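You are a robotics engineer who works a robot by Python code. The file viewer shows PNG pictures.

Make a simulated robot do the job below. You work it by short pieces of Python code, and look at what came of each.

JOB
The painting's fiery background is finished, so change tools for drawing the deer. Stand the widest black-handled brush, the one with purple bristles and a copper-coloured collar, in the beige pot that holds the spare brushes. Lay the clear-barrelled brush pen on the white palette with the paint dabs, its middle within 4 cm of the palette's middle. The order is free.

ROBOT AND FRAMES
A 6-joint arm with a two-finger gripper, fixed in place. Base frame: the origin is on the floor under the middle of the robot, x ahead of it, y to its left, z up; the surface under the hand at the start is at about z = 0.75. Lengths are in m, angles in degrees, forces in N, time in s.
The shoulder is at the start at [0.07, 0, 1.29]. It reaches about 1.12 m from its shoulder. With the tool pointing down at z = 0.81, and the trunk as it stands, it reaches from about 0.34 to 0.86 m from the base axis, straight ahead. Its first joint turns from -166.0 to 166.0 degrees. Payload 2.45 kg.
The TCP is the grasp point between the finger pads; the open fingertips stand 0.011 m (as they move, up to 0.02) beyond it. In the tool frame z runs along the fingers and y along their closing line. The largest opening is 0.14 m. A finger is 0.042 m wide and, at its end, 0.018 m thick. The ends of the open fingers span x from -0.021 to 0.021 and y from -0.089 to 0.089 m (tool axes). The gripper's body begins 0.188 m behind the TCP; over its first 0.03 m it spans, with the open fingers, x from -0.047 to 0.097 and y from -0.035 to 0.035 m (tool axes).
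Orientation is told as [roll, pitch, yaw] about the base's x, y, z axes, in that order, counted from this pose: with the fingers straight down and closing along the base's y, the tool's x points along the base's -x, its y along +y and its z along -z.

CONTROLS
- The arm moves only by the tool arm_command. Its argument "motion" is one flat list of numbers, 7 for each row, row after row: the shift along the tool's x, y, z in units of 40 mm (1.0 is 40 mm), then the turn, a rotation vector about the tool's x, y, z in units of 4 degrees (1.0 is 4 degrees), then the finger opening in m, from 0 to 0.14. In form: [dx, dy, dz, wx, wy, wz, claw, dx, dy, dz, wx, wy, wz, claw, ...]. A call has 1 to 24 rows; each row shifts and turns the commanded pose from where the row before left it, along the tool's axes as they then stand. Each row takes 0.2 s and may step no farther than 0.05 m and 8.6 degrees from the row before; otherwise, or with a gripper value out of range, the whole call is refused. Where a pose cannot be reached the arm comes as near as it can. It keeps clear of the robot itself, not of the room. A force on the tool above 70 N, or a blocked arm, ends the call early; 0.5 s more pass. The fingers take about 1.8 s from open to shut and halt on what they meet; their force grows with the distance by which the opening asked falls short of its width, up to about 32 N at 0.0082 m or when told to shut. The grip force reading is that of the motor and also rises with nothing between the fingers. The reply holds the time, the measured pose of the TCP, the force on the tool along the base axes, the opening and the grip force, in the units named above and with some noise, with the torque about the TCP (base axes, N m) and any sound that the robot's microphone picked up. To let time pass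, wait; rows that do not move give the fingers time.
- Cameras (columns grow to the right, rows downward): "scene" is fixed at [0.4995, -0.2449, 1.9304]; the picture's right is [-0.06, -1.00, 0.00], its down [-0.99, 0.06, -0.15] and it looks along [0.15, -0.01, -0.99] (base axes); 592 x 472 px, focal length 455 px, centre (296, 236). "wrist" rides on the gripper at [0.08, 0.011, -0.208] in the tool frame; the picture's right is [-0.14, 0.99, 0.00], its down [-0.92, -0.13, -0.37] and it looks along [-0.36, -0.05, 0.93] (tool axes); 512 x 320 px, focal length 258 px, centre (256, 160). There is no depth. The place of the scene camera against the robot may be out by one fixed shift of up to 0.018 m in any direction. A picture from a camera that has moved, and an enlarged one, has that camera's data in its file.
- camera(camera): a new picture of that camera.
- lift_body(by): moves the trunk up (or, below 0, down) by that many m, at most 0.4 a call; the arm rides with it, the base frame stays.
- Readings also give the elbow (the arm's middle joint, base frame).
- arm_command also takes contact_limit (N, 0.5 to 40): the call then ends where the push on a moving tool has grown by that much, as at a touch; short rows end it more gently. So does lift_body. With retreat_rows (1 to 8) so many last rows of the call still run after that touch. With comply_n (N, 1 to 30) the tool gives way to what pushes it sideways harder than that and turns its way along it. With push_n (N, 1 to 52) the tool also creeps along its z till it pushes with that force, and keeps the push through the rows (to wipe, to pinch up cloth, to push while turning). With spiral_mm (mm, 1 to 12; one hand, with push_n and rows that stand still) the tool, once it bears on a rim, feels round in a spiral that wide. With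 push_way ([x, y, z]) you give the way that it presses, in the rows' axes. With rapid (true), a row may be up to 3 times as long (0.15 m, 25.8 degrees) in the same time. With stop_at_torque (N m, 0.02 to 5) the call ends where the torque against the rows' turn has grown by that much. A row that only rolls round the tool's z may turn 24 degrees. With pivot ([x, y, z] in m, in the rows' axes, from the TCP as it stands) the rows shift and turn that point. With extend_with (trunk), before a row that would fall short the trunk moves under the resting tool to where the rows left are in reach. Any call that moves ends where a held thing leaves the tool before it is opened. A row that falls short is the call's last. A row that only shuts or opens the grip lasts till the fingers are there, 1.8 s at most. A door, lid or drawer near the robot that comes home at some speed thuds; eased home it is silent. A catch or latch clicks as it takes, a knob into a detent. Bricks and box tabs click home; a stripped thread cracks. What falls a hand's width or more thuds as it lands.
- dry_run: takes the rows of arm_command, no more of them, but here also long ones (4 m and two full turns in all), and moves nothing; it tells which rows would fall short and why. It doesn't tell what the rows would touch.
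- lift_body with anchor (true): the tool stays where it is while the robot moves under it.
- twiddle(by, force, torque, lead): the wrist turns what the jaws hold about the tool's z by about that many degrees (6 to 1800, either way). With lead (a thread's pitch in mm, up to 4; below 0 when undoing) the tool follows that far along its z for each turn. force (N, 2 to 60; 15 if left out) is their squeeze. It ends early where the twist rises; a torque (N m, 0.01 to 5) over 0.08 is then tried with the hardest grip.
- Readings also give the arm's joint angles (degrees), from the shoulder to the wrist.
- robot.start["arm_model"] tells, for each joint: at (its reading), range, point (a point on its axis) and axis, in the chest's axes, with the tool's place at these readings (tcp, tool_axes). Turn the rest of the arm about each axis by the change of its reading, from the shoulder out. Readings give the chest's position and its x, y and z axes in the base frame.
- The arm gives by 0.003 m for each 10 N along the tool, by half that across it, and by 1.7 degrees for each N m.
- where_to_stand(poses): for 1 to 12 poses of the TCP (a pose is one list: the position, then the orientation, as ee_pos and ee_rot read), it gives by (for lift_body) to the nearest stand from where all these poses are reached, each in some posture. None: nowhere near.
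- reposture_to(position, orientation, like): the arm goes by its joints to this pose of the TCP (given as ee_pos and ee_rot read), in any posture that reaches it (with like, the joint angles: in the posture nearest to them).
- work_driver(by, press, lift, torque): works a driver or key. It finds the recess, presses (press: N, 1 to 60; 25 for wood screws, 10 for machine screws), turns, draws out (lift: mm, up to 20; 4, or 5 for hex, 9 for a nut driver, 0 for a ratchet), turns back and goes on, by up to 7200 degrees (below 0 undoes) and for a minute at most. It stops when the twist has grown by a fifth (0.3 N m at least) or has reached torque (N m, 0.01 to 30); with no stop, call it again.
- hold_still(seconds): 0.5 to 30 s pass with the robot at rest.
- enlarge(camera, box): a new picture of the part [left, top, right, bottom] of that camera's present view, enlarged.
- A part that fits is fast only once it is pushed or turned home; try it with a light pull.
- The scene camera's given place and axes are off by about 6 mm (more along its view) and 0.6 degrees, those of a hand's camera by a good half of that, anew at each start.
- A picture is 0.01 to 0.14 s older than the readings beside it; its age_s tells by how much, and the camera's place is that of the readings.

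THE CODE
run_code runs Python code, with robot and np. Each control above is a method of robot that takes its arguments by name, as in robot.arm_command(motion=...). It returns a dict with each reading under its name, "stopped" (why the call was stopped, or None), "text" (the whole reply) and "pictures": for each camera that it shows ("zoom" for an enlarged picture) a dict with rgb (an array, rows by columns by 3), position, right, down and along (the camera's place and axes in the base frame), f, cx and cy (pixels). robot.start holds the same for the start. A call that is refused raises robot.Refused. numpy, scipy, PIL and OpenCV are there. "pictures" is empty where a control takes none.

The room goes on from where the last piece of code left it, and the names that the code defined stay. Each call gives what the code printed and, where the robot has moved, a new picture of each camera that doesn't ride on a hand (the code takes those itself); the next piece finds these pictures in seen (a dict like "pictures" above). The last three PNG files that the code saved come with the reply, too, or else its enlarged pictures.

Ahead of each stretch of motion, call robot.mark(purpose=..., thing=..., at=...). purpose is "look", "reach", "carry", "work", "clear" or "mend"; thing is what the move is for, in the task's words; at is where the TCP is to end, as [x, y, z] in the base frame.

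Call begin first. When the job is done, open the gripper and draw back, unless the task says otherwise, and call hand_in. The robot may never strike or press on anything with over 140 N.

Request:
begin()

```text
The code runs in /workdir/runs/start0.
t: 0.0
ee_pos: [0.3804, -0.3643, 1.1563]
ee_rot: [0.0, 0.0, -0.1]
ft_force: [0.5, 0.5, 0.1]
wrist_torque: [0.02, 0.01, 0.02]
finger_gap: 0.1399
grip_force: 0.1
joint angles: [49.5, 15.5, 0.0, 112.3, 0.0, 52.2, -49.5]
elbow: [0.1651, -0.1128, 1.6808]
trunk travel left (down, up): [-0.1, 0.13]
chest position: [0.04, 0.001, 1.2894]
chest axes: [[1.0, -0.0002, 0.0], [0.0002, 1.0, 0.0], [0.0, 0.0, 1.0]]
at 0 s; pictures: scene
```

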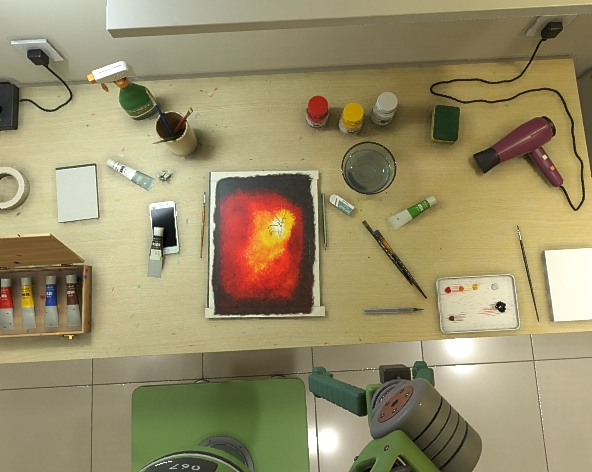

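```python
from PIL import Image
print({k:v for k,v in robot.start.items() if k not in('pictures',)})
p=robot.start['pictures']
for k in p: print(k,{a:b for a,b in p[k].items() if a!='rgb'})
Z={}
for n,b in dict(br=[350,205,450,305],pen=[350,265,450,345],pot=[130,80,230,180]).items():
    r=robot.enlarge(camera='scene',box=b)
    z=r['pictures']['zoom']; Z[n]=z
    print(n,{a:b for a,b in z.items() if a!='rgb'},z['rgb'].shape)
    Image.fromarray(z['rgb']).save(f'{n}.png')
```

```text
{'stopped': None, 'text': 't: 0.0\nee_pos: [0.3804, -0.3643, 1.1563]\nee_rot: [0.0, 0.0, -0.1]\nft_force: [0.5, 0.5, 0.1]\nwrist_torque: [0.02, 0.01, 0.02]\nfinger_gap: 0.1399\ngrip_force: 0.1\njoint angles: [49.5, 15.5, 0.0, 112.3, 0.0, 52.2, -49.5]\nelbow: [0.1651, -0.1128, 1.6808]\ntrunk travel left (down, up): [-0.1, 0.13]\nchest position: [0.04, 0.001, 1.2894]\nchest axes: [[1.0, -0.0002, 0.0], [0.0002, 1.0, 0.0], [0.0, 0.0, 1.0]]', 't': 0.0, 'ee_pos': [0.3804, -0.3643, 1.1563], 'ee_rot': [0.0, 0.0, -0.1], 'ft_force': [0.5, 0.5, 0.1], 'wrist_torque': [0.02, 0.01, 0.02], 'finger_gap': 0.1399, 'grip_force': 0.1, 'joint angles': [49.5, 15.5, 0.0, 112.3, 0.0, 52.2, -49.5], 'elbow': [0.1651, -0.1128, 1.6808], 'trunk travel left (down, up)': [-0.1, 0.13], 'chest position': [0.04, 0.001, 1.2894], 'chest axes': [[1.0, -0.0002, 0.0], [0.0002, 1.0, 0.0], [0.0, 0.0, 1.0]], 'arm_model': {'at': [49.5, 15.52, 0.0, 112.29, 0.0, 52.19, -49.49], 'range': [[-164.0, 164.0], [-84.0, 118.0], [0.0, 0.0], [2.0, 147.0], [-164.0, 164.0], [-115.0, 115.0], [-172.0, 172.0]], 'point': [[0.03, 0.0, -0.175], [0.03, 0.0, 0.0], [0.0517, -0.0254, 0.1203], [0.1274, -0.114, 0.3901], [0.2064, -0.2065, 0.3464], [0.3403, -0.3633, 0.1864], [0.3403, -0.3633, 0.1164]], 'axis': [[0.0, 0.0, -1.0], [0.7604, 0.6495, 0.0], [0.0, 0.0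, 0.0], [0.7604, 0.6495, 0.0], [0.5131, -0.6007, -0.613], [0.7603, 0.6495, -0.0001], [0.0, -0.0001, -1.0]], 'slides': [False, False, False, False, False, False, False], 'tcp': [0.3403, -0.3633, -0.1336], 'tool_axes': [[-1.0, 0.0001, 0.0], [0.0001, 1.0, -0.0001], [0.0, -0.0001, -1.0]]}}
scene {'position': array([ 0.4995, -0.2449,  1.9304]), 'right': array([-0.0641, -0.9979,  0.    ]), 'down': array([-0.9871,  0.0634, -0.1469]), 'along': array([ 0.1466, -0.0094, -0.9892]), 'f': 454.8, 'cx': 296.0, 'cy': 236.0, 'age_s': 0.022}
wrist {'position': array([ 0.3004, -0.3525,  1.3643]), 'right': array([ 0.1379,  0.9905, -0.0022]), 'down': array([ 0.9208, -0.1274,  0.3687]), 'along': array([ 0.3648, -0.0529, -0.9296]), 'f': 257.6, 'cx': 256.0, 'cy': 160.0, 'age_s': 0.033}
br {'position': array([ 0.4995, -0.2449,  1.9304]), 'right': array([-0.0641, -0.9979,  0.    ]), 'down': array([-0.9871,  0.0634, -0.1469]), 'along': array([ 0.1466, -0.0094, -0.9892]), 'f': 2146.9, 'cx': -194.9, 'cy': 146.3, 'age_s': 0.022} (472, 592, 3)
pen {'position': array([ 0.4995, -0.2449,  1.9304]), 'right': array([-0.0641, -0.9979,  0.    ]), 'down': array([-0.9871,  0.0634, -0.1469]), 'along': array([ 0.1466, -0.0094, -0.9892]), 'f': 2683.6, 'cx': -317.6, 'cy': -171.1, 'age_s': 0.022} (472, 592, 3)
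pot {'position': array([ 0.4995, -0.2449,  1.9304]), 'right': array([-0.0641, -0.9979,  0.    ]), 'down': array([-0.9871,  0.0634, -0.1469]), 'along': array([ 0.1466, -0.0094, -0.9892]), 'f': 2146.9, 'cx': 843.5, 'cy': 736.3, 'age_s': 0.022} (472, 592, 3)
at 0 s; pictures: br.png, pen.png, pot.png
```

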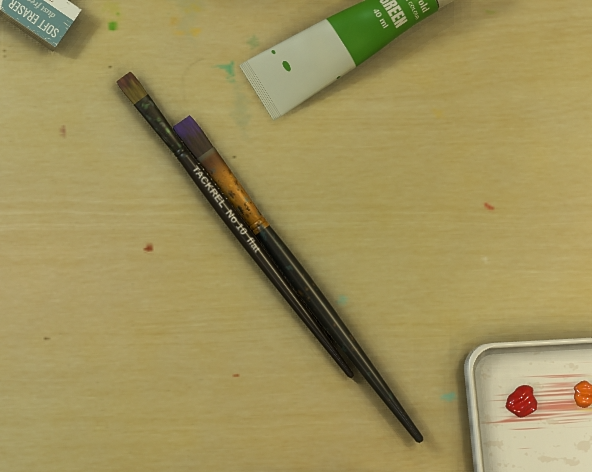

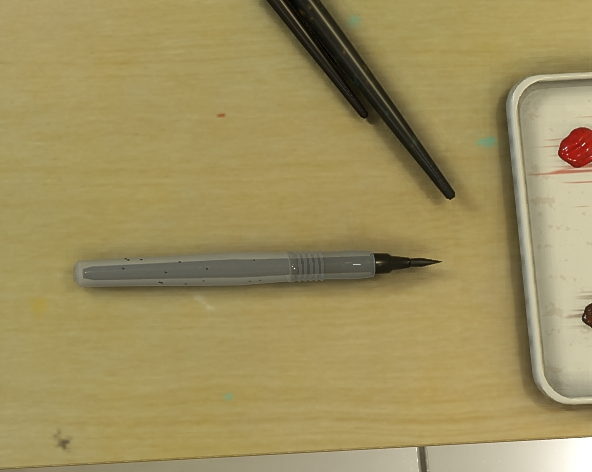

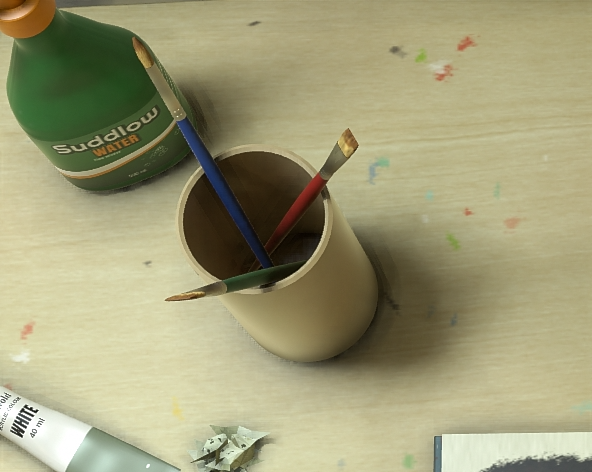

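```python
for n,b in dict(br1=[358,215,408,265],br2=[385,255,435,305],pal=[425,260,535,345]).items():
    r=robot.enlarge(camera='scene',box=b)
    z=r['pictures']['zoom']; Z[n]=z
    print(n,{a:b for a,b in z.items() if a!='rgb'},z['rgb'].shape)
    Image.fromarray(z['rgb']).save(f'{n}.png')
```

```text
br1 {'position': array([ 0.4995, -0.2449,  1.9304]), 'right': array([-0.0641, -0.9979,  0.    ]), 'down': array([-0.9871,  0.0634, -0.1469]), 'along': array([ 0.1466, -0.0094, -0.9892]), 'f': 4293.7, 'cx': -525.3, 'cy': 198.2, 'age_s': 0.022} (472, 592, 3)
br2 {'position': array([ 0.4995, -0.2449,  1.9304]), 'right': array([-0.0641, -0.9979,  0.    ]), 'down': array([-0.9871,  0.0634, -0.1469]), 'along': array([ 0.1466, -0.0094, -0.9892]), 'f': 4293.7, 'cx': -780.2, 'cy': -179.4, 'age_s': 0.022} (472, 592, 3)
pal {'position': array([ 0.4995, -0.2449,  1.9304]), 'right': array([-0.0641, -0.9979,  0.    ]), 'down': array([-0.9871,  0.0634, -0.1469]), 'along': array([ 0.1466, -0.0094, -0.9892]), 'f': 2447.9, 'cx': -694.3, 'cy': -121.9, 'age_s': 0.022} (472, 592, 3)
at 0 s; pictures: br1.png, br2.png, pal.png
```

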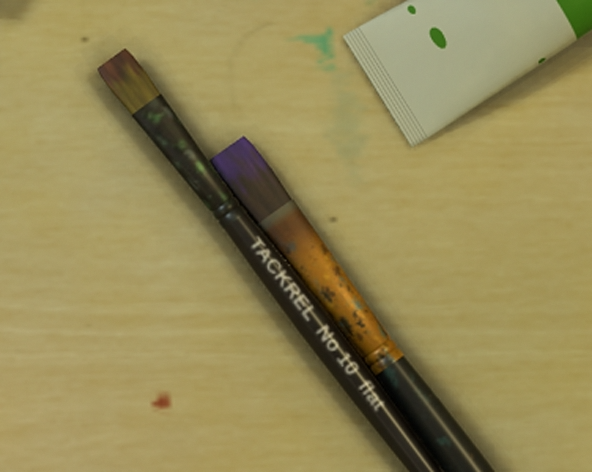

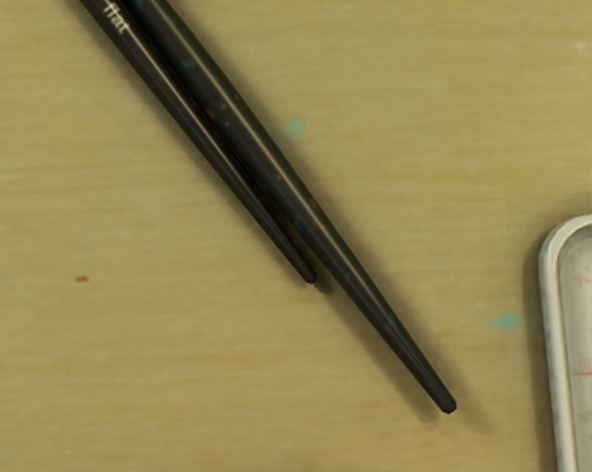

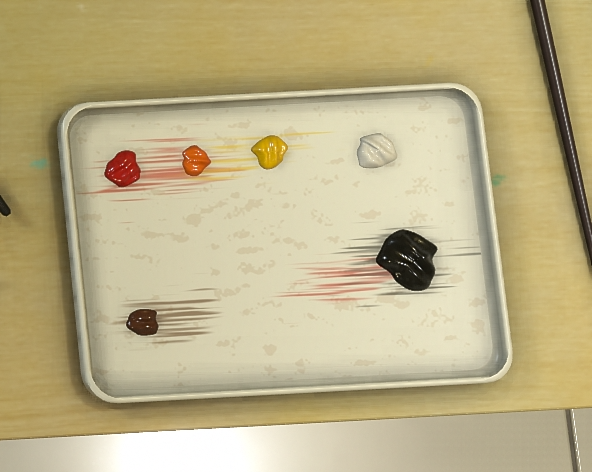

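```python
r=robot.camera(camera='wrist'); w0=r['pictures']['wrist']
Image.fromarray(w0['rgb']).resize((1024,640),Image.LANCZOS).save('w0.png')
r=robot.camera(camera='scene'); s0=r['pictures']['scene']
Image.fromarray(s0['rgb']).resize((1184,944),Image.LANCZOS).save('s0.png')
```

```text
at 0 s; pictures: w0.png, s0.png
```

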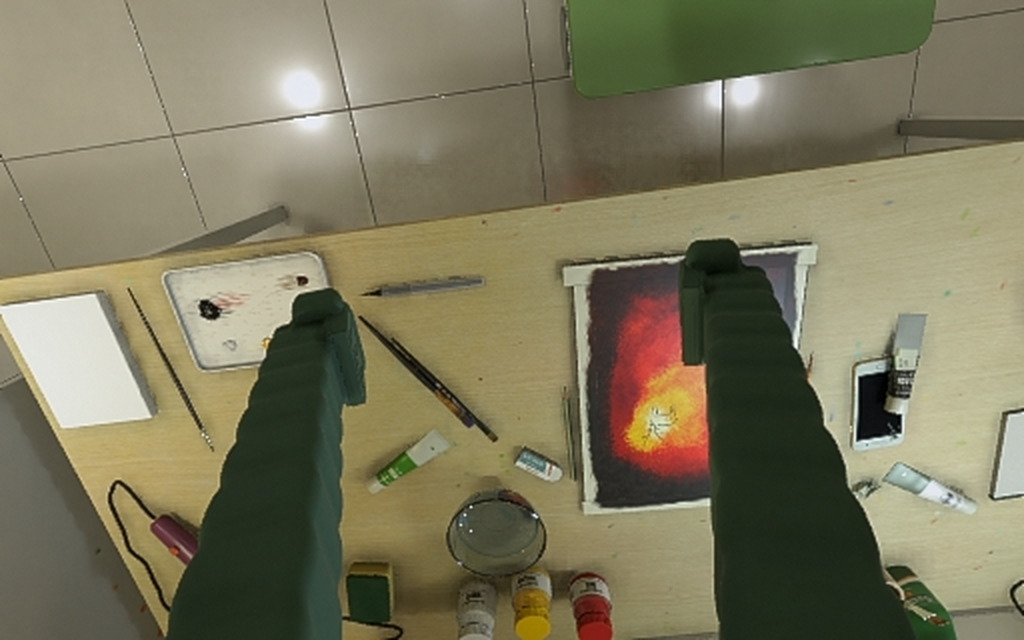

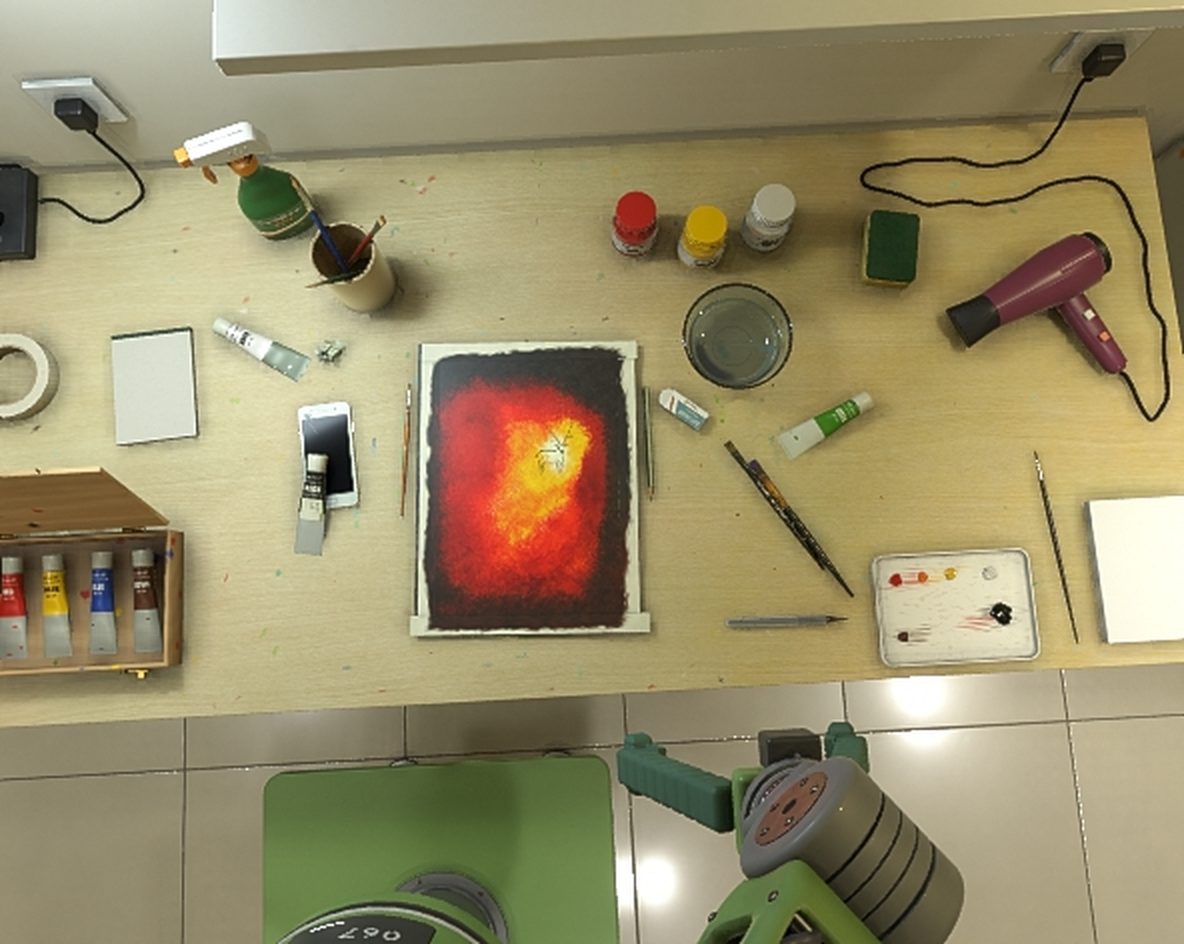

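```python
for n,b in dict(wbr=[170,150,260,230],wpen=[170,120,260,170],wpal=[70,115,180,195]).items():
    r=robot.enlarge(camera='wrist',box=b)
    z=r['pictures']['zoom']; Z[n]=z
    print(n,{a:b for a,b in z.items() if a!='rgb'},z['rgb'].shape)
    Image.fromarray(z['rgb']).resize((z['rgb'].shape[1]*2,z['rgb'].shape[0]*2),Image.LANCZOS).save(f'{n}.png')
```

```text
wbr {'position': array([ 0.3004, -0.3525,  1.3643]), 'right': array([ 0.1379,  0.9905, -0.0022]), 'down': array([ 0.9208, -0.1274,  0.3687]), 'along': array([ 0.3648, -0.0529, -0.9296]), 'f': 1030.5, 'cx': 420.0, 'cy': 40.0, 'age_s': 0.033} (320, 512, 3)
wpen {'position': array([ 0.3004, -0.3525,  1.3643]), 'right': array([ 0.1379,  0.9905, -0.0022]), 'down': array([ 0.9208, -0.1274,  0.3687]), 'along': array([ 0.3648, -0.0529, -0.9296]), 'f': 1465.6, 'cx': 489.2, 'cy': 245.3, 'age_s': 0.033} (320, 512, 3)
wpal {'position': array([ 0.3004, -0.3525,  1.3643]), 'right': array([ 0.1379,  0.9905, -0.0022]), 'down': array([ 0.9208, -0.1274,  0.3687]), 'along': array([ 0.3648, -0.0529, -0.9296]), 'f': 1030.5, 'cx': 780.0, 'cy': 180.0, 'age_s': 0.033} (320, 512, 3)
at 0 s; pictures: wbr.png, wpen.png, wpal.png
```

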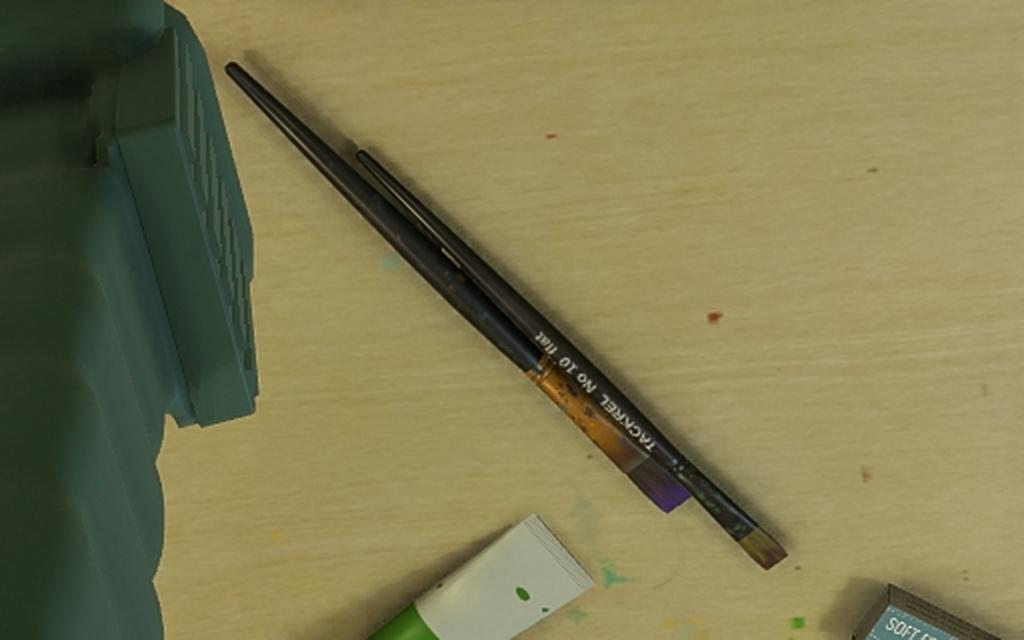

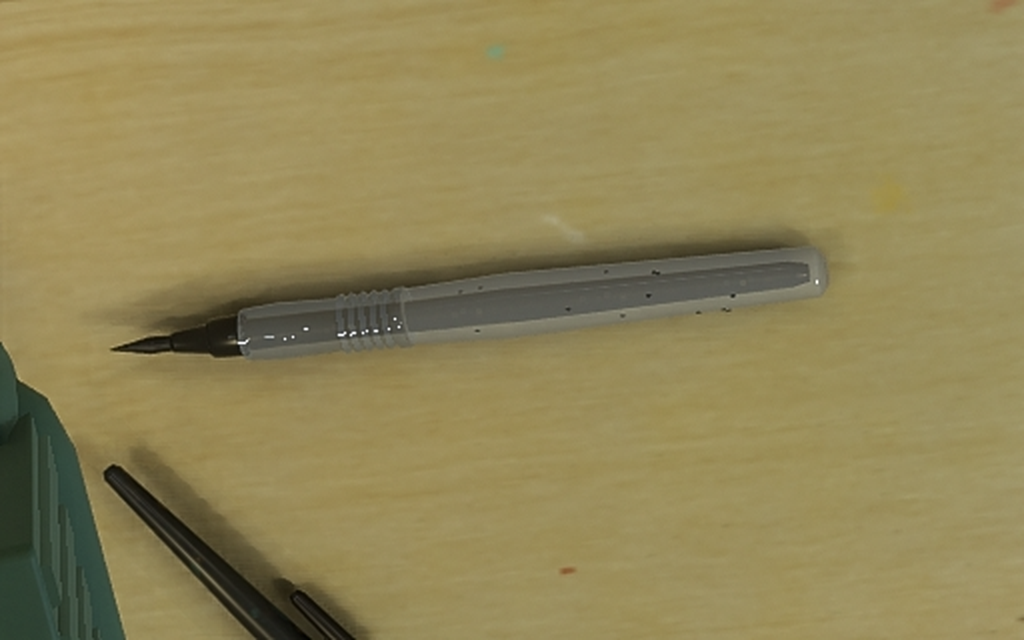

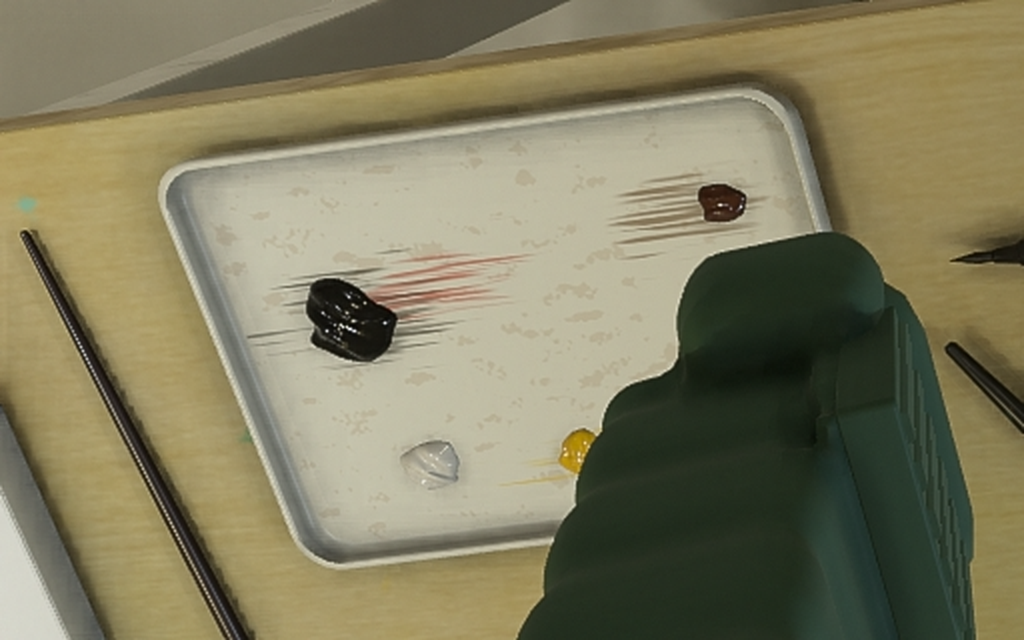

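```python
def ray(c,u,v,s=1):
    u=(u+0.5)/s-0.5 if s!=1 else u; v=(v+0.5)/s-0.5 if s!=1 else v
    d=np.array(c['along'])+np.array(c['right'])*(u-c['cx'])/c['f']+np.array(c['down'])*(v-c['cy'])/c['f']
    return np.array(c['position']),d/np.linalg.norm(d)
def onz(c,u,v,z,s=1):
    o,d=ray(c,u,v,s); return o+d*(z-o[2])/d[2]
def tri(*rs):
    A=np.zeros((3,3));b=np.zeros(3)
    for o,d in rs:
        M=np.eye(3)-np.outer(d,d);A+=M;b+=M@o
    p=np.linalg.solve(A,b)
    return p,[np.linalg.norm((np.eye(3)-np.outer(d,d))@(p-o)) for o,d in rs]
def proj(c,P):
    q=np.array(P)-c['position']; z=q@c['along']
    return np.array([c['cx']+c['f']*(q@c['right'])/z,c['cy']+c['f']*(q@c['down'])/z])
np.set_printoptions(precision=4,suppress=True)
prs=dict(red1=('br',149,247,'wbr',714,318),red2=('br',236,375,'wbr',551,136),teal=('br',342,300,'wbr',389,263),green=('br',112,25,'wbr',798,623),dark=('br',47,339,'wbr',872,170),
 bend=('br',421,440,'wbr',230,66),n10end=('br',351,376,'wbr',360,153),pc1=('br',174,126,'wbr',692,497),pc2=('br',190,115,'wbr',668,513),n1=('br',116,81,'wbr',788,554),n2=('br',132,72,'wbr',767,570),
 pentip=('pen',442,262,'wpen',111,350),penend=('pen',74,274,'wpen',828,271),teal2=('pen',229,397,'wpen',496,52),
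 black=('pal',407,260,'wpal',350,320),brown=('pal',143,322,'wpal',722,203),white=('pal',377,150,'wpal',431,464))
for k,(a,u,v,b,u2,v2) in prs.items():
    p,e=tri(ray(Z[a],u,v),ray(Z[b],u2,v2,2))
    print(k,p,np.round(e,4),'| z=.75:',onz(Z[a],u,v,.75)[:2],onz(Z[b],u2,v2,.75,2)[:2])
```

```text
red1 [ 0.6032 -0.4364  0.7836] [0.0001 0.0001] | z=.75: [ 0.6062 -0.4419] [ 0.6207 -0.4414]
red2 [ 0.532  -0.475   0.7893] [0.0003 0.0003] | z=.75: [ 0.5331 -0.4833] [ 0.5478 -0.4831]
teal [ 0.5681 -0.5346  0.7875] [0.0011 0.0011] | z=.75: [ 0.5702 -0.5453] [ 0.5855 -0.5452]
green [ 0.7267 -0.4279  0.7771] [0. 0.] | z=.75: [ 0.732  -0.4322] [ 0.7463 -0.4314]
dark [ 0.5577 -0.3787  0.786 ] [0.0012 0.0012] | z=.75: [ 0.5593 -0.3817] [ 0.574  -0.3816]
bend [ 0.4924 -0.5641  0.8   ] [0.0023 0.0023] | z=.75: [ 0.4915 -0.5806] [ 0.5098 -0.5803]
n10end [ 0.5276 -0.5334  0.7939] [0.0014 0.0014] | z=.75: [ 0.5285 -0.546 ] [ 0.5452 -0.5458]
pc1 [ 0.6677 -0.4549  0.784 ] [0.0006 0.0006] | z=.75: [ 0.6727 -0.4617] [ 0.6891 -0.4603]
pc2 [ 0.6732 -0.4641  0.7831] [0.0007 0.0007] | z=.75: [ 0.6783 -0.4712] [ 0.6944 -0.4697]
n1 [ 0.6945 -0.4264  0.7831] [0. 0.] | z=.75: [ 0.7001 -0.4317] [ 0.7169 -0.4306]
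n2 [ 0.6984 -0.4346  0.7852] [0.0006 0.0006] | z=.75: [ 0.7046 -0.4411] [ 0.7225 -0.4389]
pentip [ 0.4657 -0.5561  0.8036] [0.0021 0.0021] | z=.75: [ 0.4635 -0.5731] [ 0.4819 -0.5732]
penend [ 0.4701 -0.407   0.8007] [0.001 0.001] | z=.75: [ 0.4687 -0.4132] [ 0.4856 -0.413 ]
teal2 [ 0.4163 -0.4645  0.8052] [0.0001 0.0001] | z=.75: [ 0.4122 -0.4754] [ 0.4278 -0.4754]
black [ 0.4614 -0.7459  0.7894] [0.005 0.005] | z=.75: [ 0.4572 -0.7679] [ 0.4749 -0.7676]
brown [ 0.4403 -0.6196  0.7986] [0.0033 0.0033] | z=.75: [ 0.4364 -0.6391] [ 0.4534 -0.6389]
white [ 0.512  -0.7403  0.7856] [0.0047 0.0047] | z=.75: [ 0.51   -0.7603] [ 0.5269 -0.759 ]
at 0 s; pictures: none, as the robot has not moved
```

```python
def zoom(cam,box,name,s=None):
    r=robot.enlarge(camera=cam,box=box); z=r['pictures']['zoom']; Z[name]=z
    s=s or (2 if cam=='wrist' else 1)
    Image.fromarray(z['rgb']).resize((z['rgb'].shape[1]*s,z['rgb'].shape[0]*s),Image.LANCZOS).save(f'{name}.png'); return z
zoom('scene',[300,350,450,450],'fing',2)
zoom('wrist',[125,130,205,215],'wf1')
zoom('wrist',[320,110,400,195],'wf2')
c=Z['pot']
for h in (0.08,0.09,0.10,0.11,0.12,0.13):
    a=onz(c,176,218,.75+h);b=onz(c,332,218,.75+h)
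    print(h,onz(c,254,218,.75+h),np.linalg.norm(a-b))
print('base',onz(c,308,362,.75),onz(c,378,293,.75))
```

```text
0.08 [0.9639 0.0427 0.83  ] 0.08383328268897298
0.09 [0.9597 0.0401 0.84  ] 0.08307143897133415
0.1 [0.9555 0.0375 0.85  ] 0.08230959525369536
0.11 [0.9512 0.0349 0.86  ] 0.08154775153605658
0.12 [0.947  0.0323 0.87  ] 0.0807859078184178
0.13 [0.9428 0.0297 0.88  ] 0.08002406410077895
base [0.9095 0.035  0.75  ] [ 0.948  -0.0062  0.75  ]
at 0 s; pictures: fing.png, wf1.png, wf2.png
```

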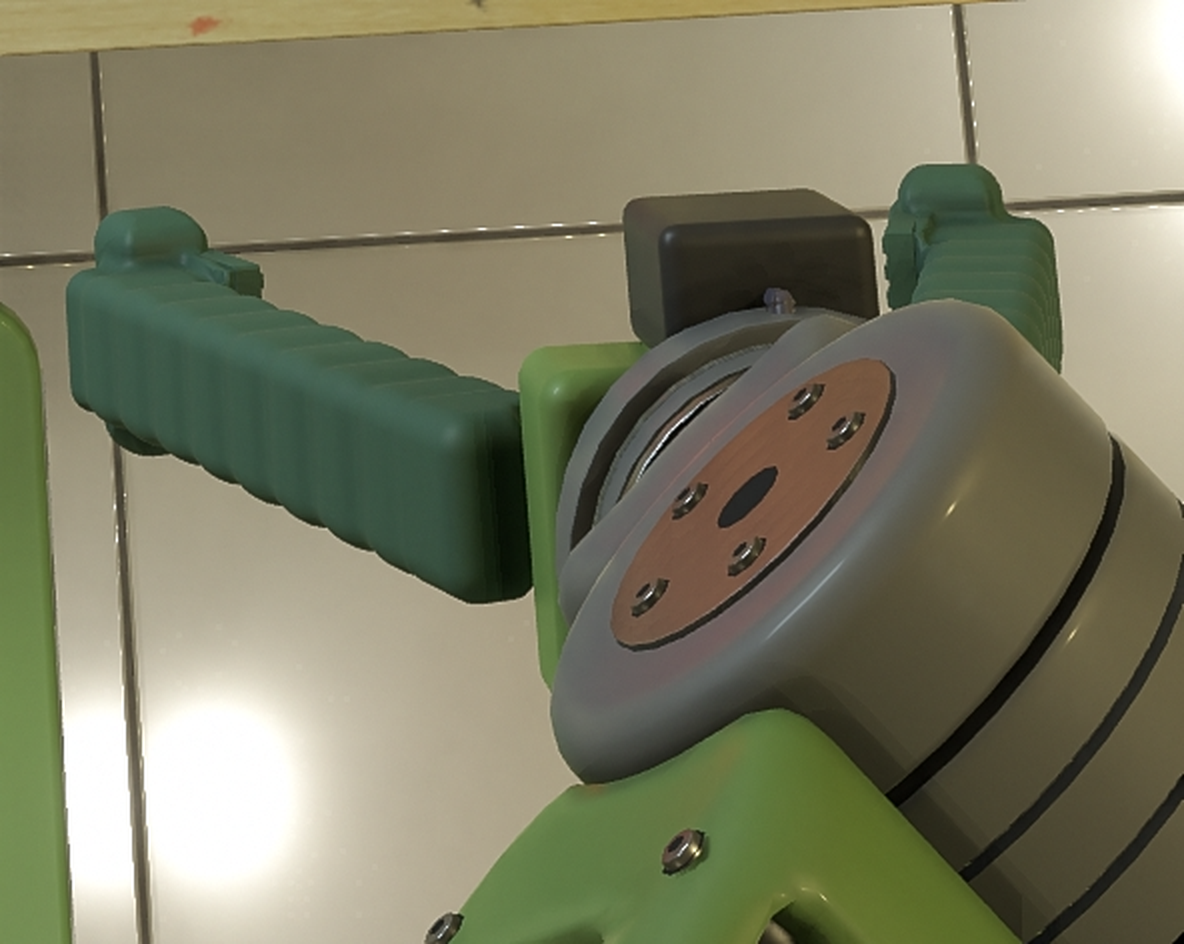

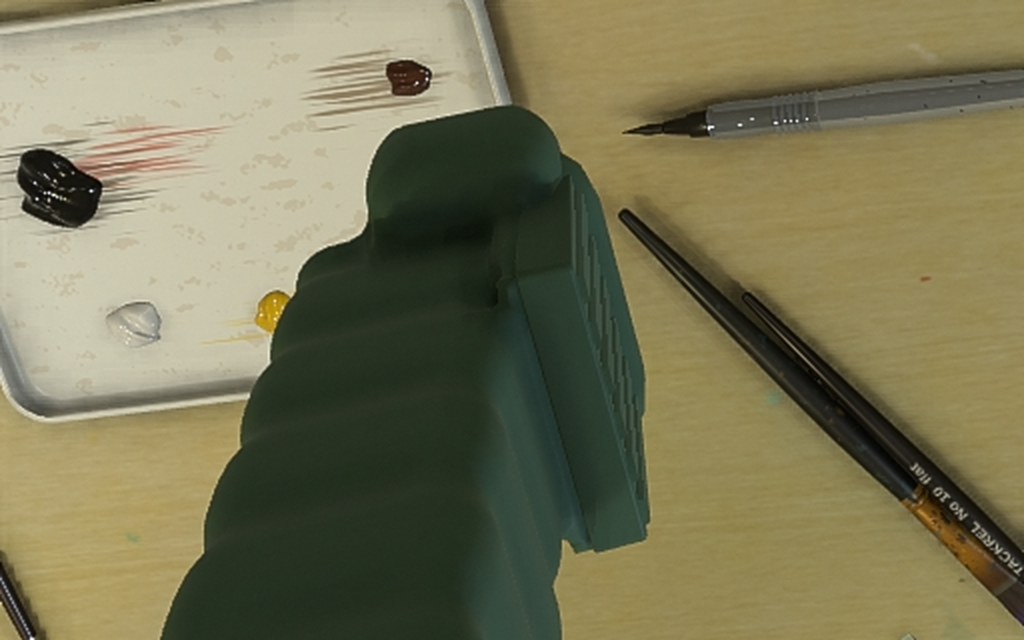

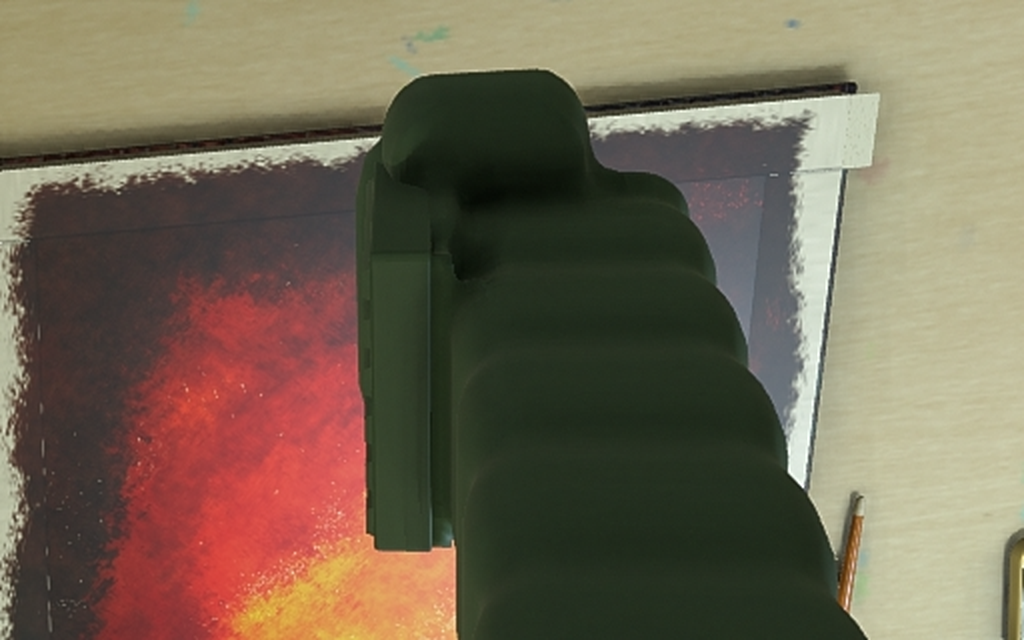

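```python
from scipy.spatial.transform import Rotation as Rot, Slerp
R0=np.diag([-1.,1,-1])
def rpy2R(r): return Rot.from_euler('xyz',r,degrees=True).as_matrix()@R0
def R2rpy(R): return Rot.from_matrix(R@R0.T).as_euler('xyz',degrees=True)
st=robot.start
Rt=rpy2R(st['ee_rot']);pt=np.array(st['ee_pos'])
for uv in [(572,178),(573,268),(645,535),(645,385),(598,195),(575,160),(515,107),(400,128),(516,275),(590,550)]:
    o,d=ray(Z['wf1'],*uv,2); o=Rt.T@(o-pt); d=Rt.T@d
    print(uv,[np.round(o+d*(y-o[1])/d[1],4) for y in(-0.068,-0.07,-0.075)])
AM=st['arm_model']
def fk(q,chest=np.array([0.04,0.001,1.2894])):
    T=np.eye(4); pts=[]
    for i in range(7):
        a=np.array(AM['axis'][i]);p=np.array(AM['point'][i])
        pts.append((T[:3,:3]@p+T[:3,3])+chest)
        if np.linalg.norm(a)<.5: continue
        R=Rot.from_rotvec(a/np.linalg.norm(a)*np.radians(q[i]-AM['at'][i])).as_matrix()
        M=np.eye(4);M[:3,:3]=R;M[:3,3]=p-R@p;T=T@M
    return T[:3,:3]@np.array(AM['tcp'])+T[:3,3]+chest, T[:3,:3]@np.array(AM['tool_axes']).T, pts
from scipy.optimize import least_squares
idx=[0,1,3,4,5,6]; lo=np.array([AM['range'][i][0] for i in idx]);hi=np.array([AM['range'][i][1] for i in idx])
def ik(p,R,q0,dz=0,bound=True):
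    ch=np.array([0.04,0.001,1.2894+dz])
    def f(x):
        q=np.zeros(7);q[idx]=x;P,Q,_=fk(q,ch)
        return np.r_[(P-p)*10,Rot.from_matrix(Q@R.T).as_rotvec()]
    x0=np.array(q0,float)[idx]
    s=least_squares(f,np.clip(x0,lo+.1,hi-.1),bounds=(lo,hi)) if bound else least_squares(f,x0)
    q=np.zeros(7);q[idx]=s.x
    return q,np.linalg.norm(s.fun)
q0=st['joint angles']
for nm,p,r in [('pen',[.484,-.49,.772],[0,0,-90]),('pal',[.487,-.71,.775],[0,0,-75]),('tail',[.528,-.567,.772],[0,0,-147.7]),('ferr',[.64,-.52,.772],[0,0,-147.7])]:
    for dz in(0,-.05,-.1):
        q,e=ik(np.array(p),rpy2R(r),q0,dz);print(nm,dz,np.round(q,1),round(e,4))
    print(robot.where_to_stand(poses=[p+r]))
```

```text
(572, 178) [array([ 0.0156, -0.068 , -0.0053]), array([ 0.014 , -0.07  , -0.0002]), array([ 0.01  , -0.075 ,  0.0125])]
(573, 268) [array([ 0.0074, -0.068 , -0.0119]), array([ 0.0056, -0.07  , -0.0069]), array([ 0.0011, -0.075 ,  0.0054])]
(645, 535) [array([-0.0262, -0.068 , -0.0125]), array([-0.0288, -0.07  , -0.0076]), array([-0.0355, -0.075 ,  0.0047])]
(645, 385) [array([-0.0127, -0.068 , -0.0004]), array([-0.015 , -0.07  ,  0.0048]), array([-0.0209, -0.075 ,  0.0179])]
(598, 195) [array([ 0.0112, -0.068 ,  0.0009]), array([ 0.0095, -0.07  ,  0.0061]), array([ 0.0052, -0.075 ,  0.0192])]
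(575, 160) [array([ 0.017 , -0.068 , -0.0031]), array([ 0.0154, -0.07  ,  0.0021]), array([ 0.0114, -0.075 ,  0.0149])]
(515, 107) [array([ 0.0273, -0.068 , -0.0152]), array([ 0.026 , -0.07  , -0.0104]), array([ 0.0226, -0.075 ,  0.0017])]
(400, 128) [array([ 0.0339, -0.068 , -0.0415]), array([ 0.0328, -0.07  , -0.0373]), array([ 0.0299, -0.075 , -0.0269])]
(516, 275) [array([ 0.0129, -0.068 , -0.0265]), array([ 0.0112, -0.07  , -0.0219]), array([ 0.007 , -0.075 , -0.0105])]
(590, 550) [array([-0.0188, -0.068 , -0.0279]), array([-0.0213, -0.07  , -0.0234]), array([-0.0275, -0.075 , -0.0121])]
pen 0 [49.9 69.7  0.  78.1  0.  32.1 40.1] 0.0
pen -0.05 [49.9 64.   0.  81.4  0.  34.6 40.1] 0.0
pen -0.1 [49.9 58.7  0.  83.7  0.  37.6 40.1] 0.0
{'stopped': None, 'text': 'by: -0.1', 'by': -0.1, 'pictures': {}}
pal 0 [59.6 98.6  0.  11.5  0.  62.7 15.4] 0.1338
pal -0.05 [59.6 94.9  0.  11.5  0.  68.2 15.4] 0.1006
pal -0.1 [59.6 91.3  0.  11.5  0.  73.  15.4] 0.0777
{'stopped': None, 'text': 'by: None', 'by': None, 'pictures': {}}
tail 0 [51.1 80.5  0.  51.3  0.  48.2 96.6] 0.0
tail -0.05 [51.1 74.6  0.  55.9  0.  49.5 96.6] 0.0
tail -0.1 [51.1 69.4  0.  58.9  0.  51.7 96.6] 0.0
{'stopped': None, 'text': 'by: -0.1', 'by': -0.1, 'pictures': {}}
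ferr 0 [ 42.4  91.6   0.   26.4   0.   61.9 105.3] 0.0
ferr -0.05 [ 42.4  83.7   0.   35.6   0.   60.7 105.3] 0.0
ferr -0.1 [ 42.4  77.8   0.   40.5   0.   61.8 105.3] 0.0
{'stopped': None, 'text': 'by: None', 'by': None, 'pictures': {}}
at 0 s; pictures: scene
```

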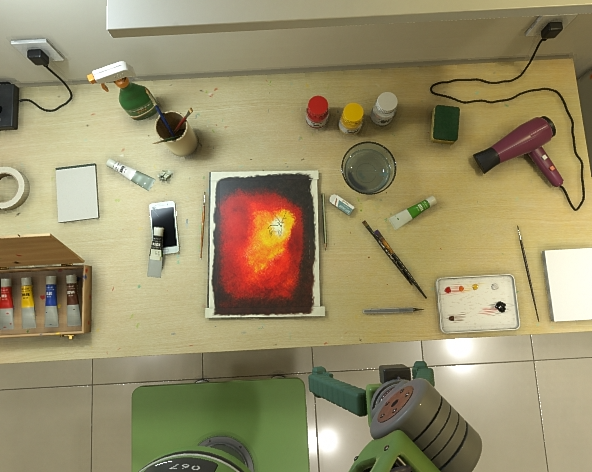

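```python
def Rgrip(al,be):
    h=np.array([np.cos(np.radians(al)),np.sin(np.radians(al)),0]);U=np.array([0,0,1.]);b=np.radians(be)
    z=-U*np.cos(b)-h*np.sin(b);x=h*np.cos(b)-U*np.sin(b)
    return np.c_[x,np.cross(z,x),z]
S=dict(p=np.array(st['ee_pos']),R=rpy2R(st['ee_rot']),g=0.14,last=st)
def rows_of(poses,p=None,R=None):
    p=S['p'] if p is None else p; R=S['R'] if R is None else R; out=[]
    for P,Q,g in poses:
        out+=list(R.T@(np.array(P)-p)/0.04)+list(np.degrees(Rot.from_matrix(R.T@Q).as_rotvec())/4)+[float(g)]
        p,R=np.array(P),Q
    return [float(x) for x in out]
def path(wps,n=None,vs=0.04,va=7.0,ease=True,start=None,blend=0.0):
    """wps: list of (p,R,g); smooth, corner-rounded, eased path"""
    W=[start or (S['p'],S['R'],S['g'])]+[(np.array(a,float),b,c) for a,b,c in wps]
    L=[max(np.linalg.norm(W[i+1][0]-W[i][0])/vs,np.degrees(Rot.from_matrix(W[i][1].T@W[i+1][1]).magnitude())/va,1e-3) for i in range(len(W)-1)]
    T=np.r_[0,np.cumsum(L)]; sl=Slerp(T,Rot.from_matrix([w[1] for w in W])); PP=np.array([w[0] for w in W]);G=[w[2] for w in W]
    def at(t):
        b=min(blend,t,T[-1]-t); ts=np.clip(t+np.linspace(-b,b,9),0,T[-1])
        return (np.array([np.interp(ts,T,PP[:,k]).mean() for k in range(3)]),sl(ts).mean().as_matrix(),float(np.interp(t,T,G)))
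    if n is None: n=int(np.ceil(T[-1]))+(2 if ease else 0)
    w=np.ones(n)
    if ease and n>=4: w[0]=w[-1]=0.35; w[1]=w[-2]=0.75
    ts=np.cumsum(w)/w.sum()*T[-1]; ts[-1]=T[-1]
    return [at(t) for t in ts]
def go(poses,**kw):
    r=robot.arm_command(motion=rows_of(poses),**kw); S['last']=r
    if r['stopped']: S['p']=np.array(r['ee_pos']);S['R']=rpy2R(r['ee_rot'])
    else: S['p'],S['R']=np.array(poses[-1][0]),poses[-1][1]
    S['g']=poses[-1][2]
    print(r['text']);print('stopped:',r['stopped'],'| err mm',np.round((np.array(r['ee_pos'])-poses[-1][0])*1000,1),'deg',round(np.degrees(Rot.from_matrix(rpy2R(r['ee_rot'])@poses[-1][1].T).magnitude()),2))
    return r
def dry(poses):
    print(robot.dry_run(motion=rows_of(poses))['text'])
pe=onz(Z['wpen'],828,271,.756,2);ptip=onz(Z['wpen'],111,350,.756,2);print(pe,ptip,np.linalg.norm(pe-ptip))
al=np.degrees(np.arctan2(*(pe-ptip)[1::-1]));print(al)
gp=pe+(ptip-pe)/np.linalg.norm(pe-ptip)*0.072;print(gp)
Rp=Rgrip(al,20)
pre=np.array([gp[0],gp[1]+0.02,0.85])
P1=path([(pre,Rp,0.04)]);print(len(P1));dry(P1)
dry([(pre,Rp,.04),([gp[0],gp[1],.772],Rp,.04),([gp[0],gp[1],.82],Rp,.0),([.485,-.70,.82],Rgrip(108,20),0),([.485,-.70,.775],Rgrip(108,20),0),([.485,-.70,.85],Rgrip(108,20),0),([.53,-.567,.85],Rgrip(32,0),0),([.53,-.567,.772],Rgrip(32,0),0)])
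```

```text
[ 0.4838 -0.4124  0.756 ] [ 0.4801 -0.571   0.756 ] 0.15859351301352204
88.66349704753162
[ 0.4821 -0.4844  0.756 ]
16
every row is in reach
every row is in reach
at 0 s; pictures: scene
```

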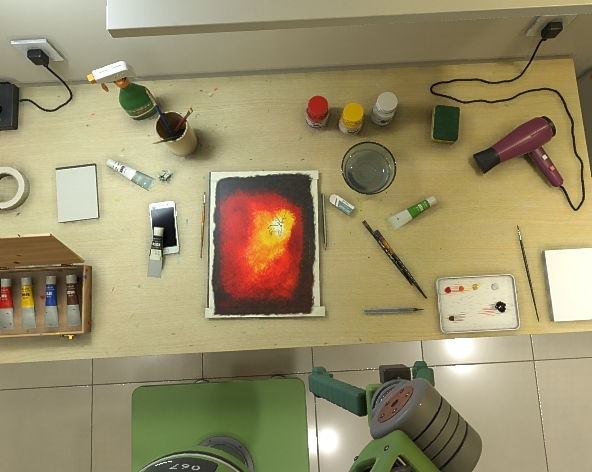

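```python
robot.mark(purpose='reach',thing='clear-barrelled brush pen',at=[float(gp[0]),float(gp[1]),0.772])
pre=np.array([gp[0],gp[1]+0.02,0.835])
r=go(path([(pre,Rp,0.036)]))
def wpic(name):
    z=robot.camera(camera='wrist')['pictures']['wrist'];Z[name]=z
    Image.fromarray(z['rgb']).resize((1024,640),Image.LANCZOS).save(name+'.png');return z
z=wpic('w1');print({a:b for a,b in z.items() if a!='rgb'})
```

```text
t: 3.7
ee_pos: [0.4814, -0.4631, 0.8348]
ee_rot: [-0.1, -19.9, -91.1]
ft_force: [0.1, -0.6, 0.9]
wrist_torque: [0.03, -0.02, 0.0]
finger_gap: 0.0363
grip_force: 0.1
joint angles: [40.5, 57.3, 0.0, 101.9, -63.4, 17.1, 111.2]
elbow: [0.3537, -0.2418, 1.4839]
joints allow a turn about the tool's z of: [60.0, -280.0]
trunk travel left (down, up): [-0.1, 0.13]
chest position: [0.0397, 0.0008, 1.2894]
chest axes: [[1.0, 0.0, 0.0002], [0.0, 1.0, 0.0002], [-0.0002, -0.0002, 1.0]]
stopped: None | err mm [-0.7  1.3 -0.2] deg 0.24
{'position': array([ 0.4969, -0.3169,  1.0026]), 'right': array([ 0.9881, -0.1468,  0.0463]), 'down': array([-0.1407, -0.7388,  0.659 ]), 'along': array([-0.0624, -0.6576, -0.7507]), 'f': 257.6, 'cx': 256.0, 'cy': 160.0, 'age_s': 0.043}
at 4 s; pictures: scene, w1.png
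```

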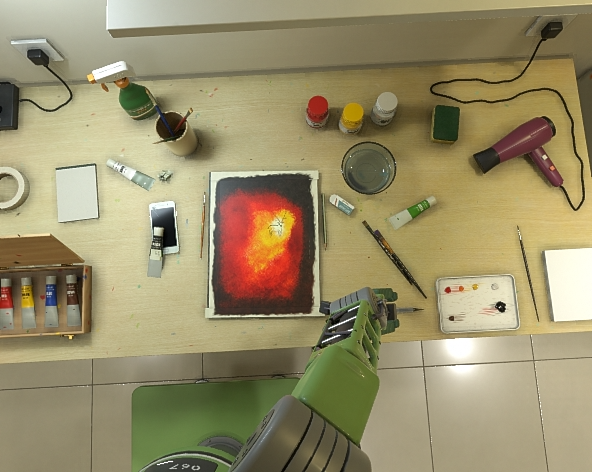

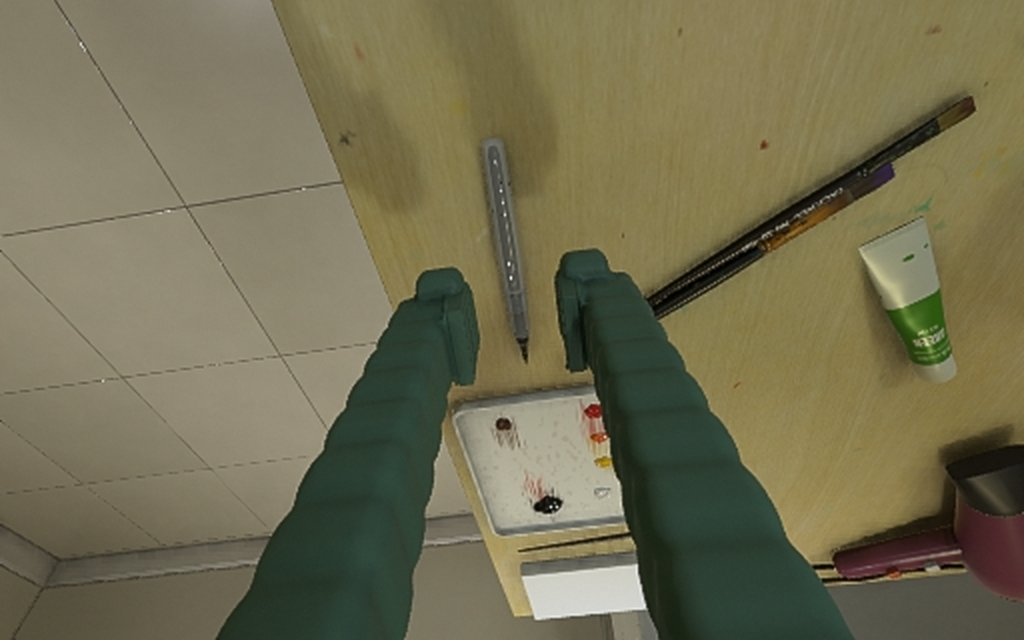

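```python
zoom('wrist',[200,60,330,190],'w1pen')
zoom('wrist',[310,40,500,170],'w1br')
zoom('wrist',[210,185,340,275],'w1pal')
```

```text
at 4 s; pictures: w1pen.png, w1br.png, w1pal.png
```

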